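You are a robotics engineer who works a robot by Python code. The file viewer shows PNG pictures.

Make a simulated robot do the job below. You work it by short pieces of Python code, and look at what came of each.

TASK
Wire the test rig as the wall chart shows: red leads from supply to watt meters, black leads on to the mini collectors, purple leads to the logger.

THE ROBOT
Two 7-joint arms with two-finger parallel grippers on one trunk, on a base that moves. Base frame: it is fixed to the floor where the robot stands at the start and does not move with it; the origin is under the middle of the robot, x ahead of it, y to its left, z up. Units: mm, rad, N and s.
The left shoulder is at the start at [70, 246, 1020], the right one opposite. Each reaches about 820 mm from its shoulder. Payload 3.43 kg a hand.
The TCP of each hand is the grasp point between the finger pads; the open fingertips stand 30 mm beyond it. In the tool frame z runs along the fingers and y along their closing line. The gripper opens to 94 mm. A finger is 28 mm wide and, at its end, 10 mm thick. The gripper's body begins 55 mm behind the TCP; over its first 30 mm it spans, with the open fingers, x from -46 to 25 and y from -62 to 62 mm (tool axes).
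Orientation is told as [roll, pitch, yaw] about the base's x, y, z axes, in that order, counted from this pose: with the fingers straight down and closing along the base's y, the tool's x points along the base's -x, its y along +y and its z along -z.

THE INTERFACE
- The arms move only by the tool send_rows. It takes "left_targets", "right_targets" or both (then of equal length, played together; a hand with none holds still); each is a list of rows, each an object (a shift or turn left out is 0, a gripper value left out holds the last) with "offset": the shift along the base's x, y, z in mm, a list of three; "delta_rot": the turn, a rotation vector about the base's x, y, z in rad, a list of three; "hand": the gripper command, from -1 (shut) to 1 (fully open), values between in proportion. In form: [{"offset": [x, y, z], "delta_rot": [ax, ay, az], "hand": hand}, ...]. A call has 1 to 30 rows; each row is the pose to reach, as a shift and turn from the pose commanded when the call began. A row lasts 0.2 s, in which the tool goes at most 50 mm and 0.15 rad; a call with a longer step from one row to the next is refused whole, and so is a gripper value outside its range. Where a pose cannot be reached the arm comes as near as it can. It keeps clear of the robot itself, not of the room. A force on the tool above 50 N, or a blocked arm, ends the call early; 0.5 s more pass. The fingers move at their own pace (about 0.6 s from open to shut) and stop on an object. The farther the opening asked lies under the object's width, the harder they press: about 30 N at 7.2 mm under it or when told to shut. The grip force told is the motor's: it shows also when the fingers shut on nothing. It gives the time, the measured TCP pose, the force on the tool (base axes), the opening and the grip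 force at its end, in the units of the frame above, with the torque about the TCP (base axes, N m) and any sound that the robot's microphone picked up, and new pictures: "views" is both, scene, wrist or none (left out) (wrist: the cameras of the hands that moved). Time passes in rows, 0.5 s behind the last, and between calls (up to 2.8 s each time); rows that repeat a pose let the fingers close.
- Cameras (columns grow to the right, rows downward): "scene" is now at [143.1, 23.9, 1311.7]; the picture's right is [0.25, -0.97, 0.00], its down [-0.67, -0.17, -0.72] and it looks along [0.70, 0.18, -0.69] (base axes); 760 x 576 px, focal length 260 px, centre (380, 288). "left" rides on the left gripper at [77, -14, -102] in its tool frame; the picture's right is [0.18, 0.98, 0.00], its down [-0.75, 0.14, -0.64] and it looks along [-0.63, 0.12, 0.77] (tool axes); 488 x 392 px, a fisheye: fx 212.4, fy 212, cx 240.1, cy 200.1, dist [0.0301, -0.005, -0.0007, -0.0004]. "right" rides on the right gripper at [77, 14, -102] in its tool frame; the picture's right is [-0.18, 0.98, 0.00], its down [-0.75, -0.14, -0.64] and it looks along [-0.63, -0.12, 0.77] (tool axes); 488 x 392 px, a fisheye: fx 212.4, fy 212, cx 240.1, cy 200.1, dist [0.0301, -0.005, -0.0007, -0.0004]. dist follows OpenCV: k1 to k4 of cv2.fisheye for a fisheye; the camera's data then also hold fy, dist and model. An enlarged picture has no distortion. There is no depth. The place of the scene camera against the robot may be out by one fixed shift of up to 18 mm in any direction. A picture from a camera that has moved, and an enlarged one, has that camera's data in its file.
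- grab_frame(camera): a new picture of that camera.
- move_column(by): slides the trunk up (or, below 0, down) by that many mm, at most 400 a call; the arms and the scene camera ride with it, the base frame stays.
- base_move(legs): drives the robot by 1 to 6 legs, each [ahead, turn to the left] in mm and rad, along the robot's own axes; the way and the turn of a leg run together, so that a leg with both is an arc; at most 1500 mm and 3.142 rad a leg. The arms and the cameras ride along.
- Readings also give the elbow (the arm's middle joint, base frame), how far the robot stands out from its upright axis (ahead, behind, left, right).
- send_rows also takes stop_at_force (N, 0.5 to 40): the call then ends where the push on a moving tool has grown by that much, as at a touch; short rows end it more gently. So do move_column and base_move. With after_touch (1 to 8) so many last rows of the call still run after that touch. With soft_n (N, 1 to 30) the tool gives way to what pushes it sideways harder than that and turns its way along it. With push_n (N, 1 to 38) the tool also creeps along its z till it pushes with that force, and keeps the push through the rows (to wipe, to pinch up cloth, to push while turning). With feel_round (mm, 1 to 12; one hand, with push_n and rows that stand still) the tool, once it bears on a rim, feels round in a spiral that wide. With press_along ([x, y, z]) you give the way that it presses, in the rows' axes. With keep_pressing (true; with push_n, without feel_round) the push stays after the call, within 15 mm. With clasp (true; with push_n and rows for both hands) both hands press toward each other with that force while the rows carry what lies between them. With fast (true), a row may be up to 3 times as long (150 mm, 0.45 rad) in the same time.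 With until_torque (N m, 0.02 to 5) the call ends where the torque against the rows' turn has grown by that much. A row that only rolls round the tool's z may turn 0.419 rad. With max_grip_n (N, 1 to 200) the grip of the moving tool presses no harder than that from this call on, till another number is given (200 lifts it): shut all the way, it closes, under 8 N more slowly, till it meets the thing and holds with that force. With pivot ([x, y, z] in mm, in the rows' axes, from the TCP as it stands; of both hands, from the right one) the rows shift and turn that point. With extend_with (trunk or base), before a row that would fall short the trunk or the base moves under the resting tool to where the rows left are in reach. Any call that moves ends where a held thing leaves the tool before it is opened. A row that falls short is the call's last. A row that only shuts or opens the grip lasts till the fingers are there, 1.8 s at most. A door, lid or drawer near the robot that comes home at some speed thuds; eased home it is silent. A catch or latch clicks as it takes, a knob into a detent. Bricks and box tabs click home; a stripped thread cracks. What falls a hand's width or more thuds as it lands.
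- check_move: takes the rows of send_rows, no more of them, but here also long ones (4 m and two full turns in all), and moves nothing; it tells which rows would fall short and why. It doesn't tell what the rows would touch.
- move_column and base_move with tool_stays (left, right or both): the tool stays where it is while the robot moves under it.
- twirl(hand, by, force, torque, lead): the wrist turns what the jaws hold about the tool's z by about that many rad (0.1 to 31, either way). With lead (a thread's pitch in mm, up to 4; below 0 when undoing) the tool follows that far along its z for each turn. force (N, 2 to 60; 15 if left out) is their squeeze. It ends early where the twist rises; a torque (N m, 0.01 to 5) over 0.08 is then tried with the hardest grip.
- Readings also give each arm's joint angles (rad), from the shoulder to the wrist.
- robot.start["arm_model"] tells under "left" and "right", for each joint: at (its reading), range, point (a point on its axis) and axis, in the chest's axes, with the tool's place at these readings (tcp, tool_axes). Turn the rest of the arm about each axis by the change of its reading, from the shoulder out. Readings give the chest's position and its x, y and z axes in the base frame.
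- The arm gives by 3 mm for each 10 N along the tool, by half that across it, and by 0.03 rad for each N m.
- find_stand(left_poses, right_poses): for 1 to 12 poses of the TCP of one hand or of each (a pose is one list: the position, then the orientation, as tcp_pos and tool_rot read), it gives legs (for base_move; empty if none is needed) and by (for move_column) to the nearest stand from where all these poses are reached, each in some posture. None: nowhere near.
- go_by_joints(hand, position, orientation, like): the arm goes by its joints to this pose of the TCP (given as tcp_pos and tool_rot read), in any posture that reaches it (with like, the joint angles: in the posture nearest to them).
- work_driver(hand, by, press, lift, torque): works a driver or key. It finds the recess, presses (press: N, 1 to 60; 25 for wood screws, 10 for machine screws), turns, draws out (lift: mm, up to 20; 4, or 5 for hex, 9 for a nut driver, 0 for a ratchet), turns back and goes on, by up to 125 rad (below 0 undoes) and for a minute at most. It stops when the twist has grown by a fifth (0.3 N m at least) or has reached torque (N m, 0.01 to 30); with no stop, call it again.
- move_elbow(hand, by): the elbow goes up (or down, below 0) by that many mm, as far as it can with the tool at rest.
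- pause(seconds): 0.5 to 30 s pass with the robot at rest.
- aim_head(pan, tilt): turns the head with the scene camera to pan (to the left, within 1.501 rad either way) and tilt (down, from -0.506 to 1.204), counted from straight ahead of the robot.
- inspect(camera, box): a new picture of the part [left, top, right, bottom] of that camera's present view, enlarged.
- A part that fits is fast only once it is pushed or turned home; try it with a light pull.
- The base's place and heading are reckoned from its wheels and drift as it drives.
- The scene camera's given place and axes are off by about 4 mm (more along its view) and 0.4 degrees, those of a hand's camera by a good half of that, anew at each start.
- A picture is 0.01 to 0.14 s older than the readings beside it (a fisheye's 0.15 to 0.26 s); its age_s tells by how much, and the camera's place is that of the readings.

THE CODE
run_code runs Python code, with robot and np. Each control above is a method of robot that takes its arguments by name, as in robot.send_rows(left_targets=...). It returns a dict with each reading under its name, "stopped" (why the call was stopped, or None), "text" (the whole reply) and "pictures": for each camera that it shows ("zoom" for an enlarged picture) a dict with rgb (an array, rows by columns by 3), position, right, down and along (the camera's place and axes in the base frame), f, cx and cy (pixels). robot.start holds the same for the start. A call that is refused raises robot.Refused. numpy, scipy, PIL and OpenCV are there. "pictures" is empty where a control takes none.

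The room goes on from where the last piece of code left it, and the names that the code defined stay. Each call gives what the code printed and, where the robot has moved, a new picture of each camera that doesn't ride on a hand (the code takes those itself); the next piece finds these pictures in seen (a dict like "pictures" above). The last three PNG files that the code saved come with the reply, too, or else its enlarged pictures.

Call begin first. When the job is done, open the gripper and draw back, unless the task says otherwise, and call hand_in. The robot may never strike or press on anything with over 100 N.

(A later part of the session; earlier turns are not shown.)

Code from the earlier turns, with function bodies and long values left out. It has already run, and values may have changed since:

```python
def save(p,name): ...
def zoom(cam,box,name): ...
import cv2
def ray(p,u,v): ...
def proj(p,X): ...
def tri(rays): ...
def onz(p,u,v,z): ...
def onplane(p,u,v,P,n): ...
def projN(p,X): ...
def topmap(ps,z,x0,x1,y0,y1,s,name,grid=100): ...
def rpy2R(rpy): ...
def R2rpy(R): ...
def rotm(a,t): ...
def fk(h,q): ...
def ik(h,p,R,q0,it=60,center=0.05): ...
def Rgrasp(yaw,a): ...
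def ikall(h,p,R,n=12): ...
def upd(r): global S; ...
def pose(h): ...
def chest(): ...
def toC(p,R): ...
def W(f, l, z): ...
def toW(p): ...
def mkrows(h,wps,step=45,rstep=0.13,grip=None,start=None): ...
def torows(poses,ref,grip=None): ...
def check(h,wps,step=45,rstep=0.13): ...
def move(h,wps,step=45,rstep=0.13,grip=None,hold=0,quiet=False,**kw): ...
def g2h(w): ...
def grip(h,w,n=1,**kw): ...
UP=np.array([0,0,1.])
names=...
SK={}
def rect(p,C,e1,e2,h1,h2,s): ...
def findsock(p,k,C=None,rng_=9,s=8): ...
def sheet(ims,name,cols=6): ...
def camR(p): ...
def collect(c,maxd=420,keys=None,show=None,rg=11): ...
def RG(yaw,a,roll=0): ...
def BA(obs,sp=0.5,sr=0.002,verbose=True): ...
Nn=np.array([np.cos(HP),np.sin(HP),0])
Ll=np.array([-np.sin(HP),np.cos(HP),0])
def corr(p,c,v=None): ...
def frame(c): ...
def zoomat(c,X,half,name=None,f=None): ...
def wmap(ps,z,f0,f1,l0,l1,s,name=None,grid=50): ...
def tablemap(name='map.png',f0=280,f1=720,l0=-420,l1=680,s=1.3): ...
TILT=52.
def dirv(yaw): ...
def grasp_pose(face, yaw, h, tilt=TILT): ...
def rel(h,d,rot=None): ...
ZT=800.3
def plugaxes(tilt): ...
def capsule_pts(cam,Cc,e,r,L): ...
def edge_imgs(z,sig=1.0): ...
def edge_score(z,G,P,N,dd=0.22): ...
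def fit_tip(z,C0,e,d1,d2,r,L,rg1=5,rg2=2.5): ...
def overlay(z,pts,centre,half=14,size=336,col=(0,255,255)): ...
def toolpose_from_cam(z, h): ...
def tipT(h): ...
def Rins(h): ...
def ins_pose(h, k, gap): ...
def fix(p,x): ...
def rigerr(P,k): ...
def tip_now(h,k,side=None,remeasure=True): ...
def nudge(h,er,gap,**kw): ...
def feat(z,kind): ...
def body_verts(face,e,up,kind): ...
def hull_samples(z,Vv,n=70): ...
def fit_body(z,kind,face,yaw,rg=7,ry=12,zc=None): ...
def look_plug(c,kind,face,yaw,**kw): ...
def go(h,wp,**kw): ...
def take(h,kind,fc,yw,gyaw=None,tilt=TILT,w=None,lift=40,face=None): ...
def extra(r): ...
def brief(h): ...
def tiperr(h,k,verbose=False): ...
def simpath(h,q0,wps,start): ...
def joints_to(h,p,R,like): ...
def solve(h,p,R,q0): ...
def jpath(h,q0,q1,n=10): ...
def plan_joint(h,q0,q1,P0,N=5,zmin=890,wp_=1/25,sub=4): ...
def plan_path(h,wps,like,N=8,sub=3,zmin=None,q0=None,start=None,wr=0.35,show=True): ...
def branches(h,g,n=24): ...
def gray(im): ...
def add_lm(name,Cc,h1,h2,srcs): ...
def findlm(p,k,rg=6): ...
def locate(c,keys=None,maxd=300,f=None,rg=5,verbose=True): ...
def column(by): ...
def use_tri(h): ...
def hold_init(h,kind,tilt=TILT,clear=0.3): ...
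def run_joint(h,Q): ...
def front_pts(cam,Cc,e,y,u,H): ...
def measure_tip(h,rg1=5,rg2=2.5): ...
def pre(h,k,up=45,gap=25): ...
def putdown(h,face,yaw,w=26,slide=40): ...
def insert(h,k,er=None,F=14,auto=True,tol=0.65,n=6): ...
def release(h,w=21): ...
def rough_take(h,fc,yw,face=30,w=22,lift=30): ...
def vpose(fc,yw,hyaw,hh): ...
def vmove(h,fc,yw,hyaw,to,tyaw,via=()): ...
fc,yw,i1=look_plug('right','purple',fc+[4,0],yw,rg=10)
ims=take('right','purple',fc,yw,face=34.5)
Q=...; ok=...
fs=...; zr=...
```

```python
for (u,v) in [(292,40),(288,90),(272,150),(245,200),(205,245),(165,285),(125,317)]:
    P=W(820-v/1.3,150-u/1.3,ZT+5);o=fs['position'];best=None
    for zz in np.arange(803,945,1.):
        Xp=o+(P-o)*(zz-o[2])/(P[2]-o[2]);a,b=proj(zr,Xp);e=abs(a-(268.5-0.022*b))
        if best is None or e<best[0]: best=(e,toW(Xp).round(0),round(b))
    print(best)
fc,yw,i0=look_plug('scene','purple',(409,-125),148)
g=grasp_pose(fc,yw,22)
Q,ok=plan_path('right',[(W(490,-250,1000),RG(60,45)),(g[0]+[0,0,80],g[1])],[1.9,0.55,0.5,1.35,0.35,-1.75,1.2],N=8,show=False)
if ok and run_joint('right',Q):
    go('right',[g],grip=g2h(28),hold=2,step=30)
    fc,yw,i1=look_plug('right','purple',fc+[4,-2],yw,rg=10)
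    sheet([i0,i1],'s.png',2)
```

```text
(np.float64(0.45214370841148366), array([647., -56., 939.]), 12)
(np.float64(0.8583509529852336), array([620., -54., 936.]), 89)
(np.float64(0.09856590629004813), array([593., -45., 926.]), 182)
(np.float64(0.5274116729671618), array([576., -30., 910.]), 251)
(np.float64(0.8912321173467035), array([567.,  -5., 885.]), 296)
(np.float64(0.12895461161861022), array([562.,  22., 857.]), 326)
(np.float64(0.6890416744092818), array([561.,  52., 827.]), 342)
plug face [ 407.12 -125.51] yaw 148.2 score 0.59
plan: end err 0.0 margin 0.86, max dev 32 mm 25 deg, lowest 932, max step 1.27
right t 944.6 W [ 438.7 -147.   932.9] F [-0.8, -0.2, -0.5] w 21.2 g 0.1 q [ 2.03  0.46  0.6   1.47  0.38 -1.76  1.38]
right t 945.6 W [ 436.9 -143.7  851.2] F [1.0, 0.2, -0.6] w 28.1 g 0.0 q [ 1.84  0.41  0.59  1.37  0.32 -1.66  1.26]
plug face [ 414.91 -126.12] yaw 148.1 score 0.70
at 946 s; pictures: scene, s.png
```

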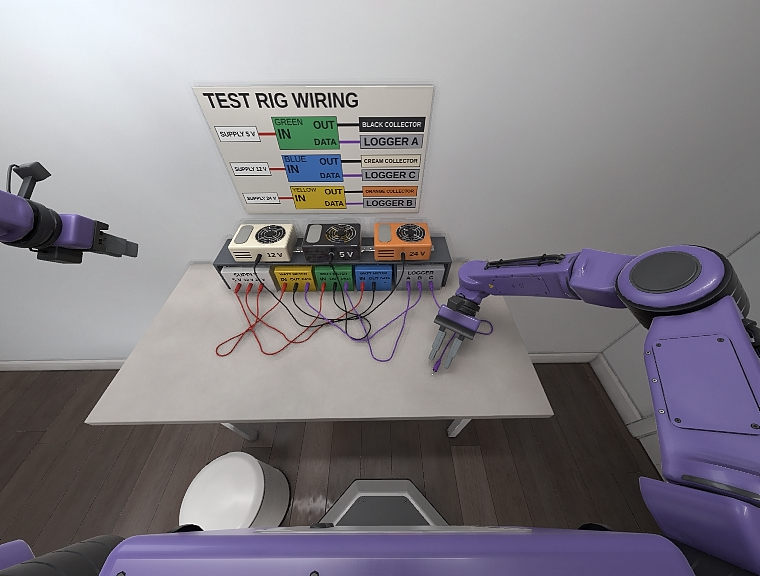

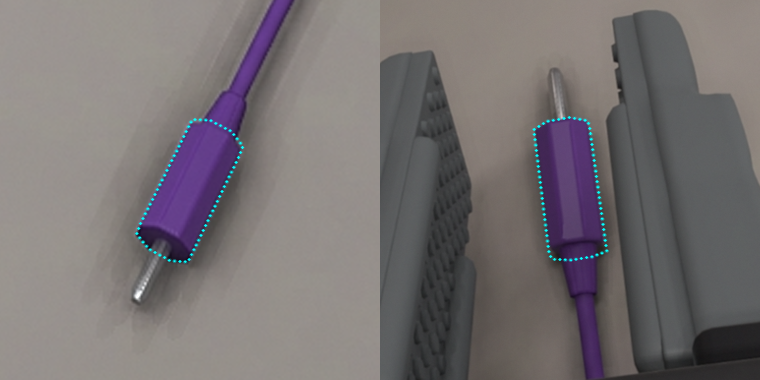

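```python
ims=take('right','purple',fc,yw,face=34.5)
if ims:
    sheet(ims,'s0.png',2)
    move('right',[rel('right',UP*30)],step=15,quiet=True)
    Q,ok=plan_path('right',[(W(440,-80,910),RG(70,50)),(W(465,-22,895),RG(0,TILT))],[1.6,0.4,1.1,2.1,0.0,1.7,1.4],N=8,show=False)
    if ok and run_joint('right',Q):
        go('right',[(W(490,-20,866),Rins('right'))],step=10,hold=1)
        i=measure_tip('right',2,1.5);sheet([i],'s.png',1);save(frame('right'),'right.png')
```

```text
! ['stopped in row 9 (right hand): force stop']
touch at z 830.0 (expected 829.8) F [0.0, -0.6, 0.8]
right width 10.1 force 30.7 F [0.3, -0.3, 0.4]
tip s 49.64 y 1.64 hg -21.80 (moved 4.09 1.64) score 7.55
right t 952.4 W [ 445.  -147.1  871.2] F [0.6, 0.2, -0.5] w 10.1 g 30.0 q [ 1.88  0.41  0.58  1.35  0.36 -1.72  1.28]
tip s 50.23 y 0.74 hg -21.80 (moved 0.59 -0.90) score 15.50
plan: end err 0.0 margin 0.37, max dev 7 mm 5 deg, lowest 895, max step 0.59
right t 963.5 W [468.1 -23.3 899.4] F [-0.8, -0.7, 0.7] w 10.0 g 29.9 q [1.72 0.36 1.09 2.14 0.02 1.75 1.5 ]
right t 965.0 W [490.  -20.4 866.5] F [-0.1, -0.1, -1.0] w 10.0 g 30.2 q [ 1.64  0.34  1.06  2.03 -0.02  1.66  1.52]
tip s 50.36 y 0.28 hg -21.80 (moved 0.13 -0.46) score 14.82
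at 965 s; pictures: scene, s0.png, s.png, right.png
```

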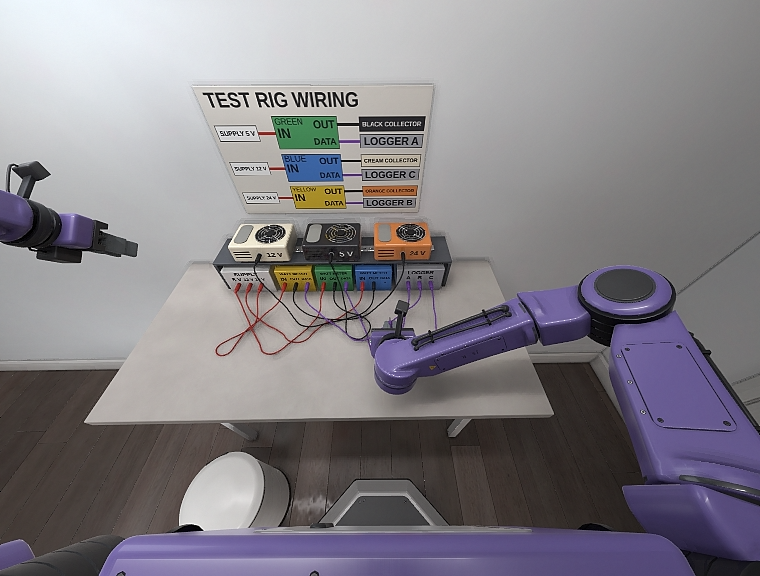

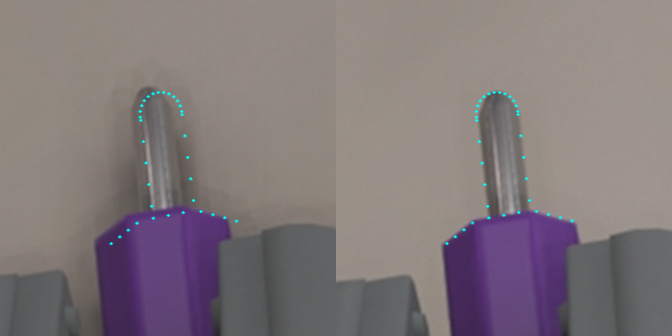

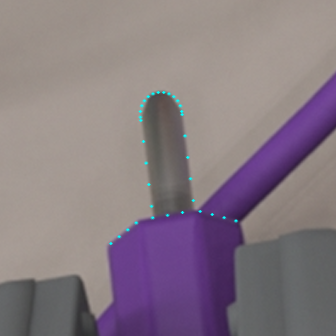

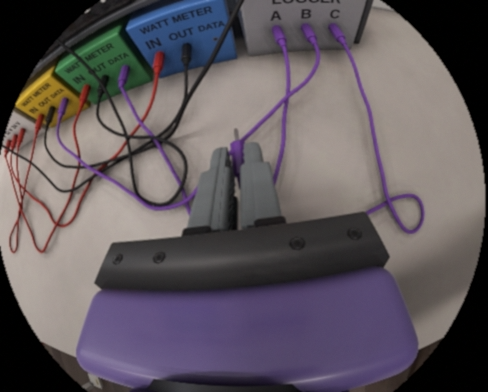

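```python
p,R=ins_pose('right','Bdata',25)
go('right',[(p-25*Nn-11*Ll+UP*2,R),(p,R)],step=6,stop_at_force=3)
upd(robot.pause(seconds=1))
er=tip_now('right','Bdata');save(frame('right'),'right.png')
```

```text
right t 969.9 W [595.7  -9.2 864.2] F [-0.3, -0.2, -1.0] w 10.0 g 29.8 q [1.56 0.29 1.16 1.65 0.14 1.37 1.4 ]
tip s 50.31 y 0.30 hg -21.80 (moved -0.05 0.02) score 12.89
right fix [-1.31  0.23 -1.54 -0.43 -1.36 -2.97] n 13 median mrad 0.25 out []
own cam: tip centre err (n,l,z) [-27.24  -0.04  -0.16]
at 971 s; pictures: scene, s.png, right.png
```

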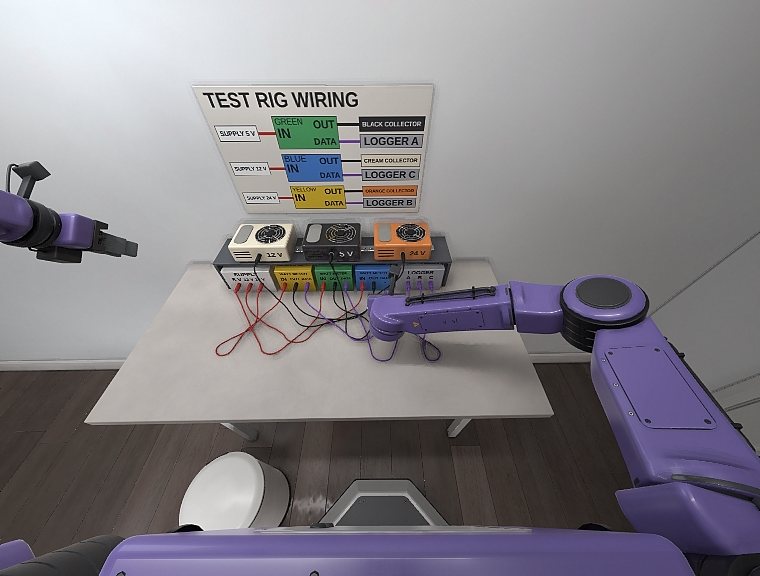

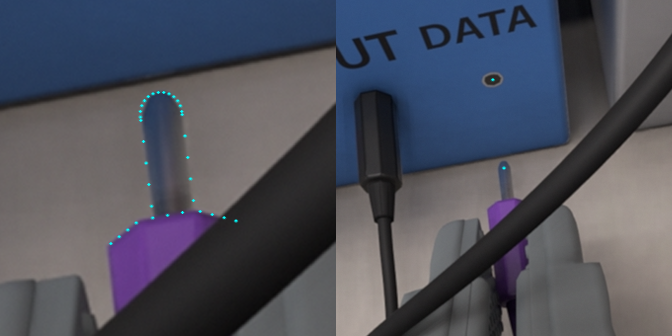

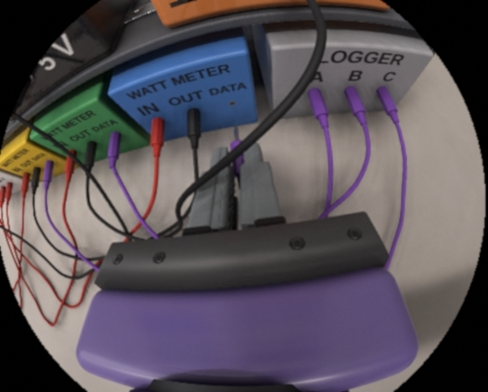

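```python
def release(h,w=21):
    grip(h,w)
    move(h,[rel(h,-9*Nn+11*UP),rel(h,-50*Nn+16*UP),rel(h,-150*Nn+22*UP)],step=7,quiet=True,stop_at_force=3)
    brief(h)
good=insert('right','Bdata',tol=0.5)
save(frame('right'),'right.png')
```

```text
tip err [-27.24  -0.04  -0.46]
  tip err [-5.75 -0.13  0.16]
  ! ['heard: snap', 'stopped in row 25 (right hand): force stop']
right t 978.0 W [634.4  -8.3 864.3] F [-4.9, 1.7, 1.9] w 10.0 g 30.0 q [1.52 0.26 1.2  1.48 0.21 1.25 1.34]
  tip err [12.35  0.18 -0.31]
snap True good True
right width 20.8 force 0.0 F [-0.2, 0.4, 0.7]
right t 986.2 W [485.2  -9.1 884.9] F [0.0, 0.3, 0.9] w 20.8 g 0.0 q [1.68 0.31 1.08 2.04 0.03 1.69 1.51]
at 986 s; pictures: scene, s.png, right.png
```

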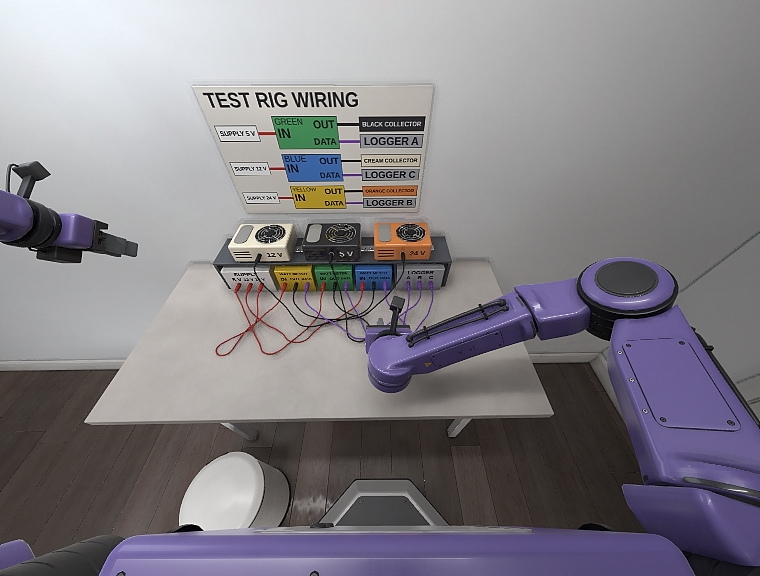

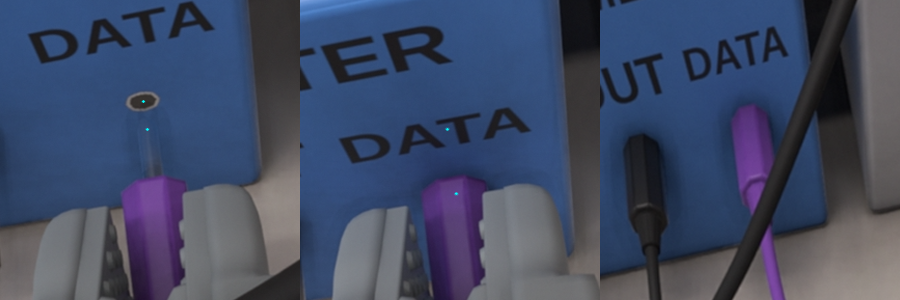

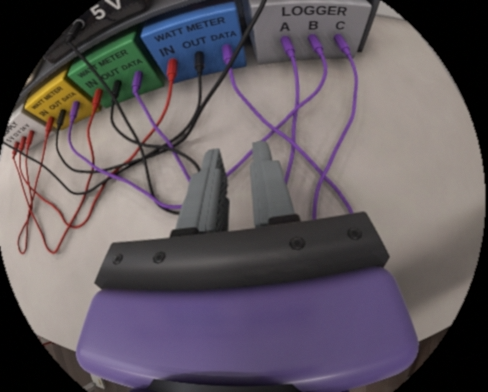

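```python
move('right',[(W(490,-10,1010),RG(0,50))],step=20,quiet=True,stop_at_force=3)
ims={}
def shots(h,keys):
    f=frame(h)
    for k in keys:
        z=zoomat(h,SK[k]-8*Nn,41,None,f);im=overlay(z,[],SK[k]-8*Nn,half=24,size=220)
        cv2.putText(im,k,(4,16),cv2.FONT_HERSHEY_SIMPLEX,0.55,(0,255,255),1,cv2.LINE_AA);ims[k]=im
go('right',[(W(560,-70,1010),RG(0,55))],grip=1,hold=2);shots('right',['Bin','Bout','Bdata','LA','LB','LC','orange'])
go('right',[(W(520,-450,1100),RG(0,35))],quiet=True)
go('left',[(W(560,370,1010),RG(0,55))],grip=1,hold=2);shots('left',['S5','S12','S24','Yin','cream'])
go('left',[(W(560,190,1010),RG(0,55))],hold=2);shots('left',['Yout','Ydata','Gin','Gout','Gdata','black'])
go('left',[(W(520,520,1100),RG(0,35))],quiet=True)
sheet([ims[k] for k in names],'s.png',6)
upd(robot.pause(seconds=3))
ps=tablemap(f0=380,f1=880,l0=-260,l1=560,s=1.7)
```

```text
right t 992.9 W [ 562.7  -71.7 1009.5] F [0.1, 0.1, -0.9] w 93.9 g 0.1 q [1.85 0.6  1.25 2.04 0.26 1.53 1.23]
left t 996.9 W [ 562.8  368.4 1009.8] F [-0.6, -0.4, 0.0] w 93.8 g 0.1 q [1.63 1.53 1.46 2.13 0.59 0.92 0.67]
left t 998.7 W [ 563.1  188.8 1011.5] F [-0.2, -1.0, -0.1] w 93.8 g 0.0 q [1.65 1.05 1.46 2.2  0.24 1.4  0.96]
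at 1004 s; pictures: scene, s.png, map.png
```

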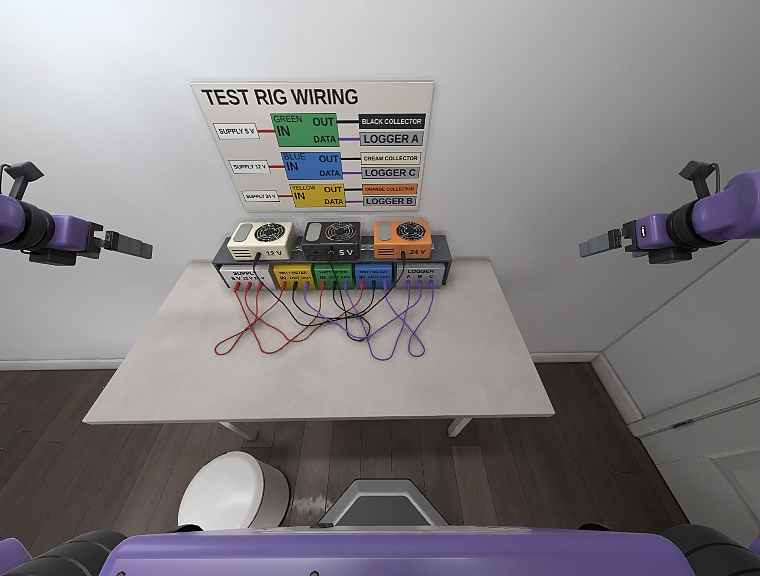

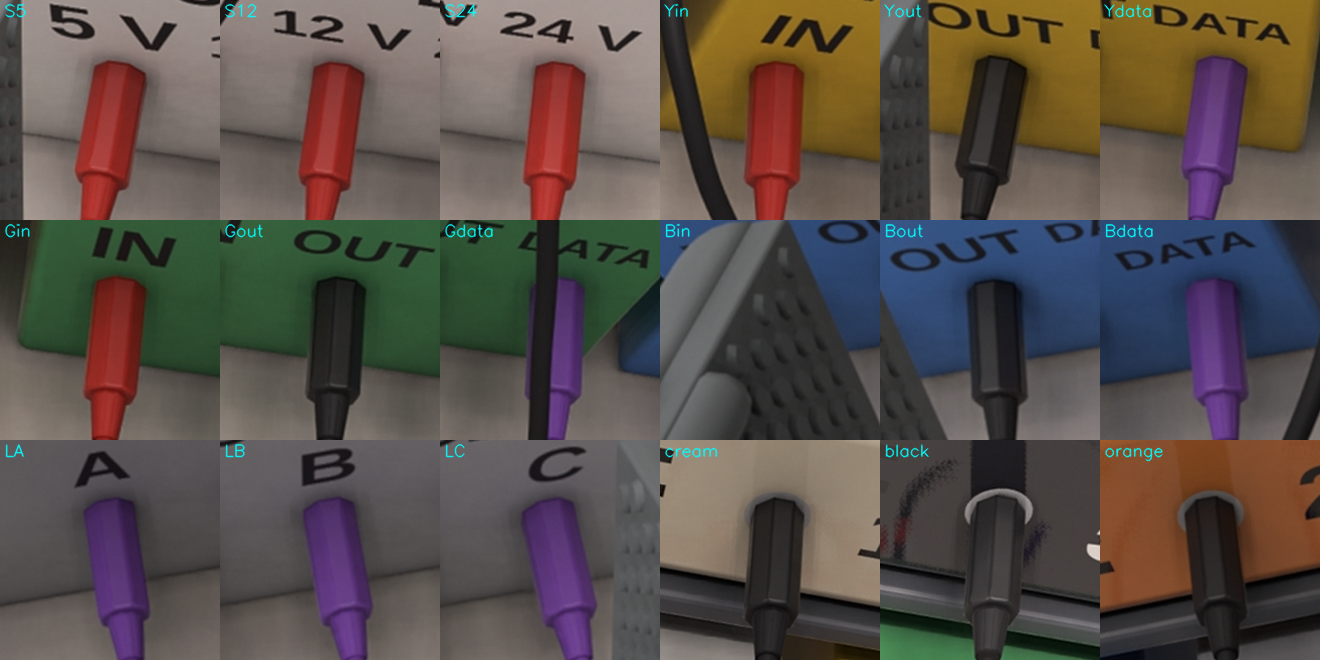

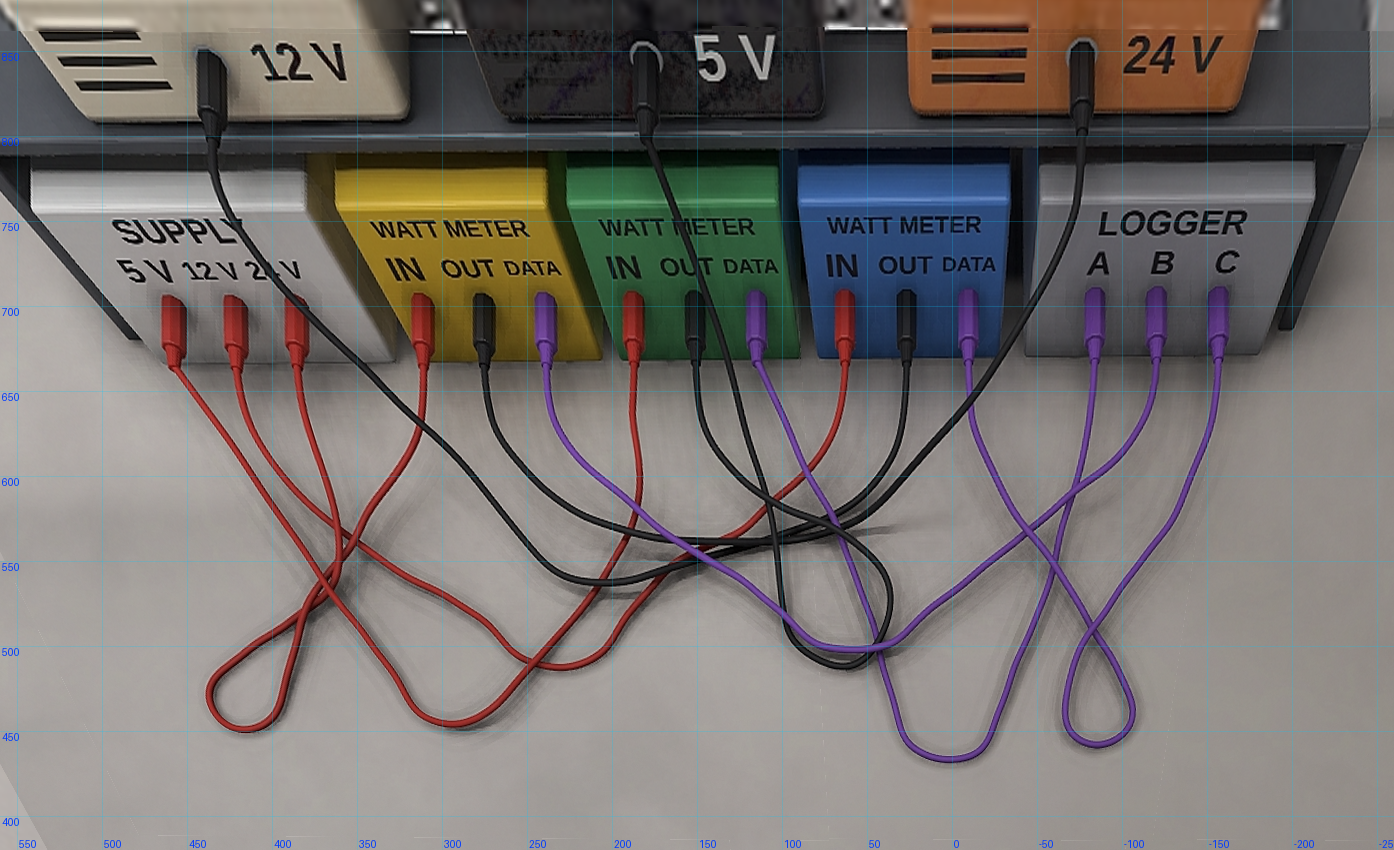

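Request:
hand_in()

```text
Handed in.
```

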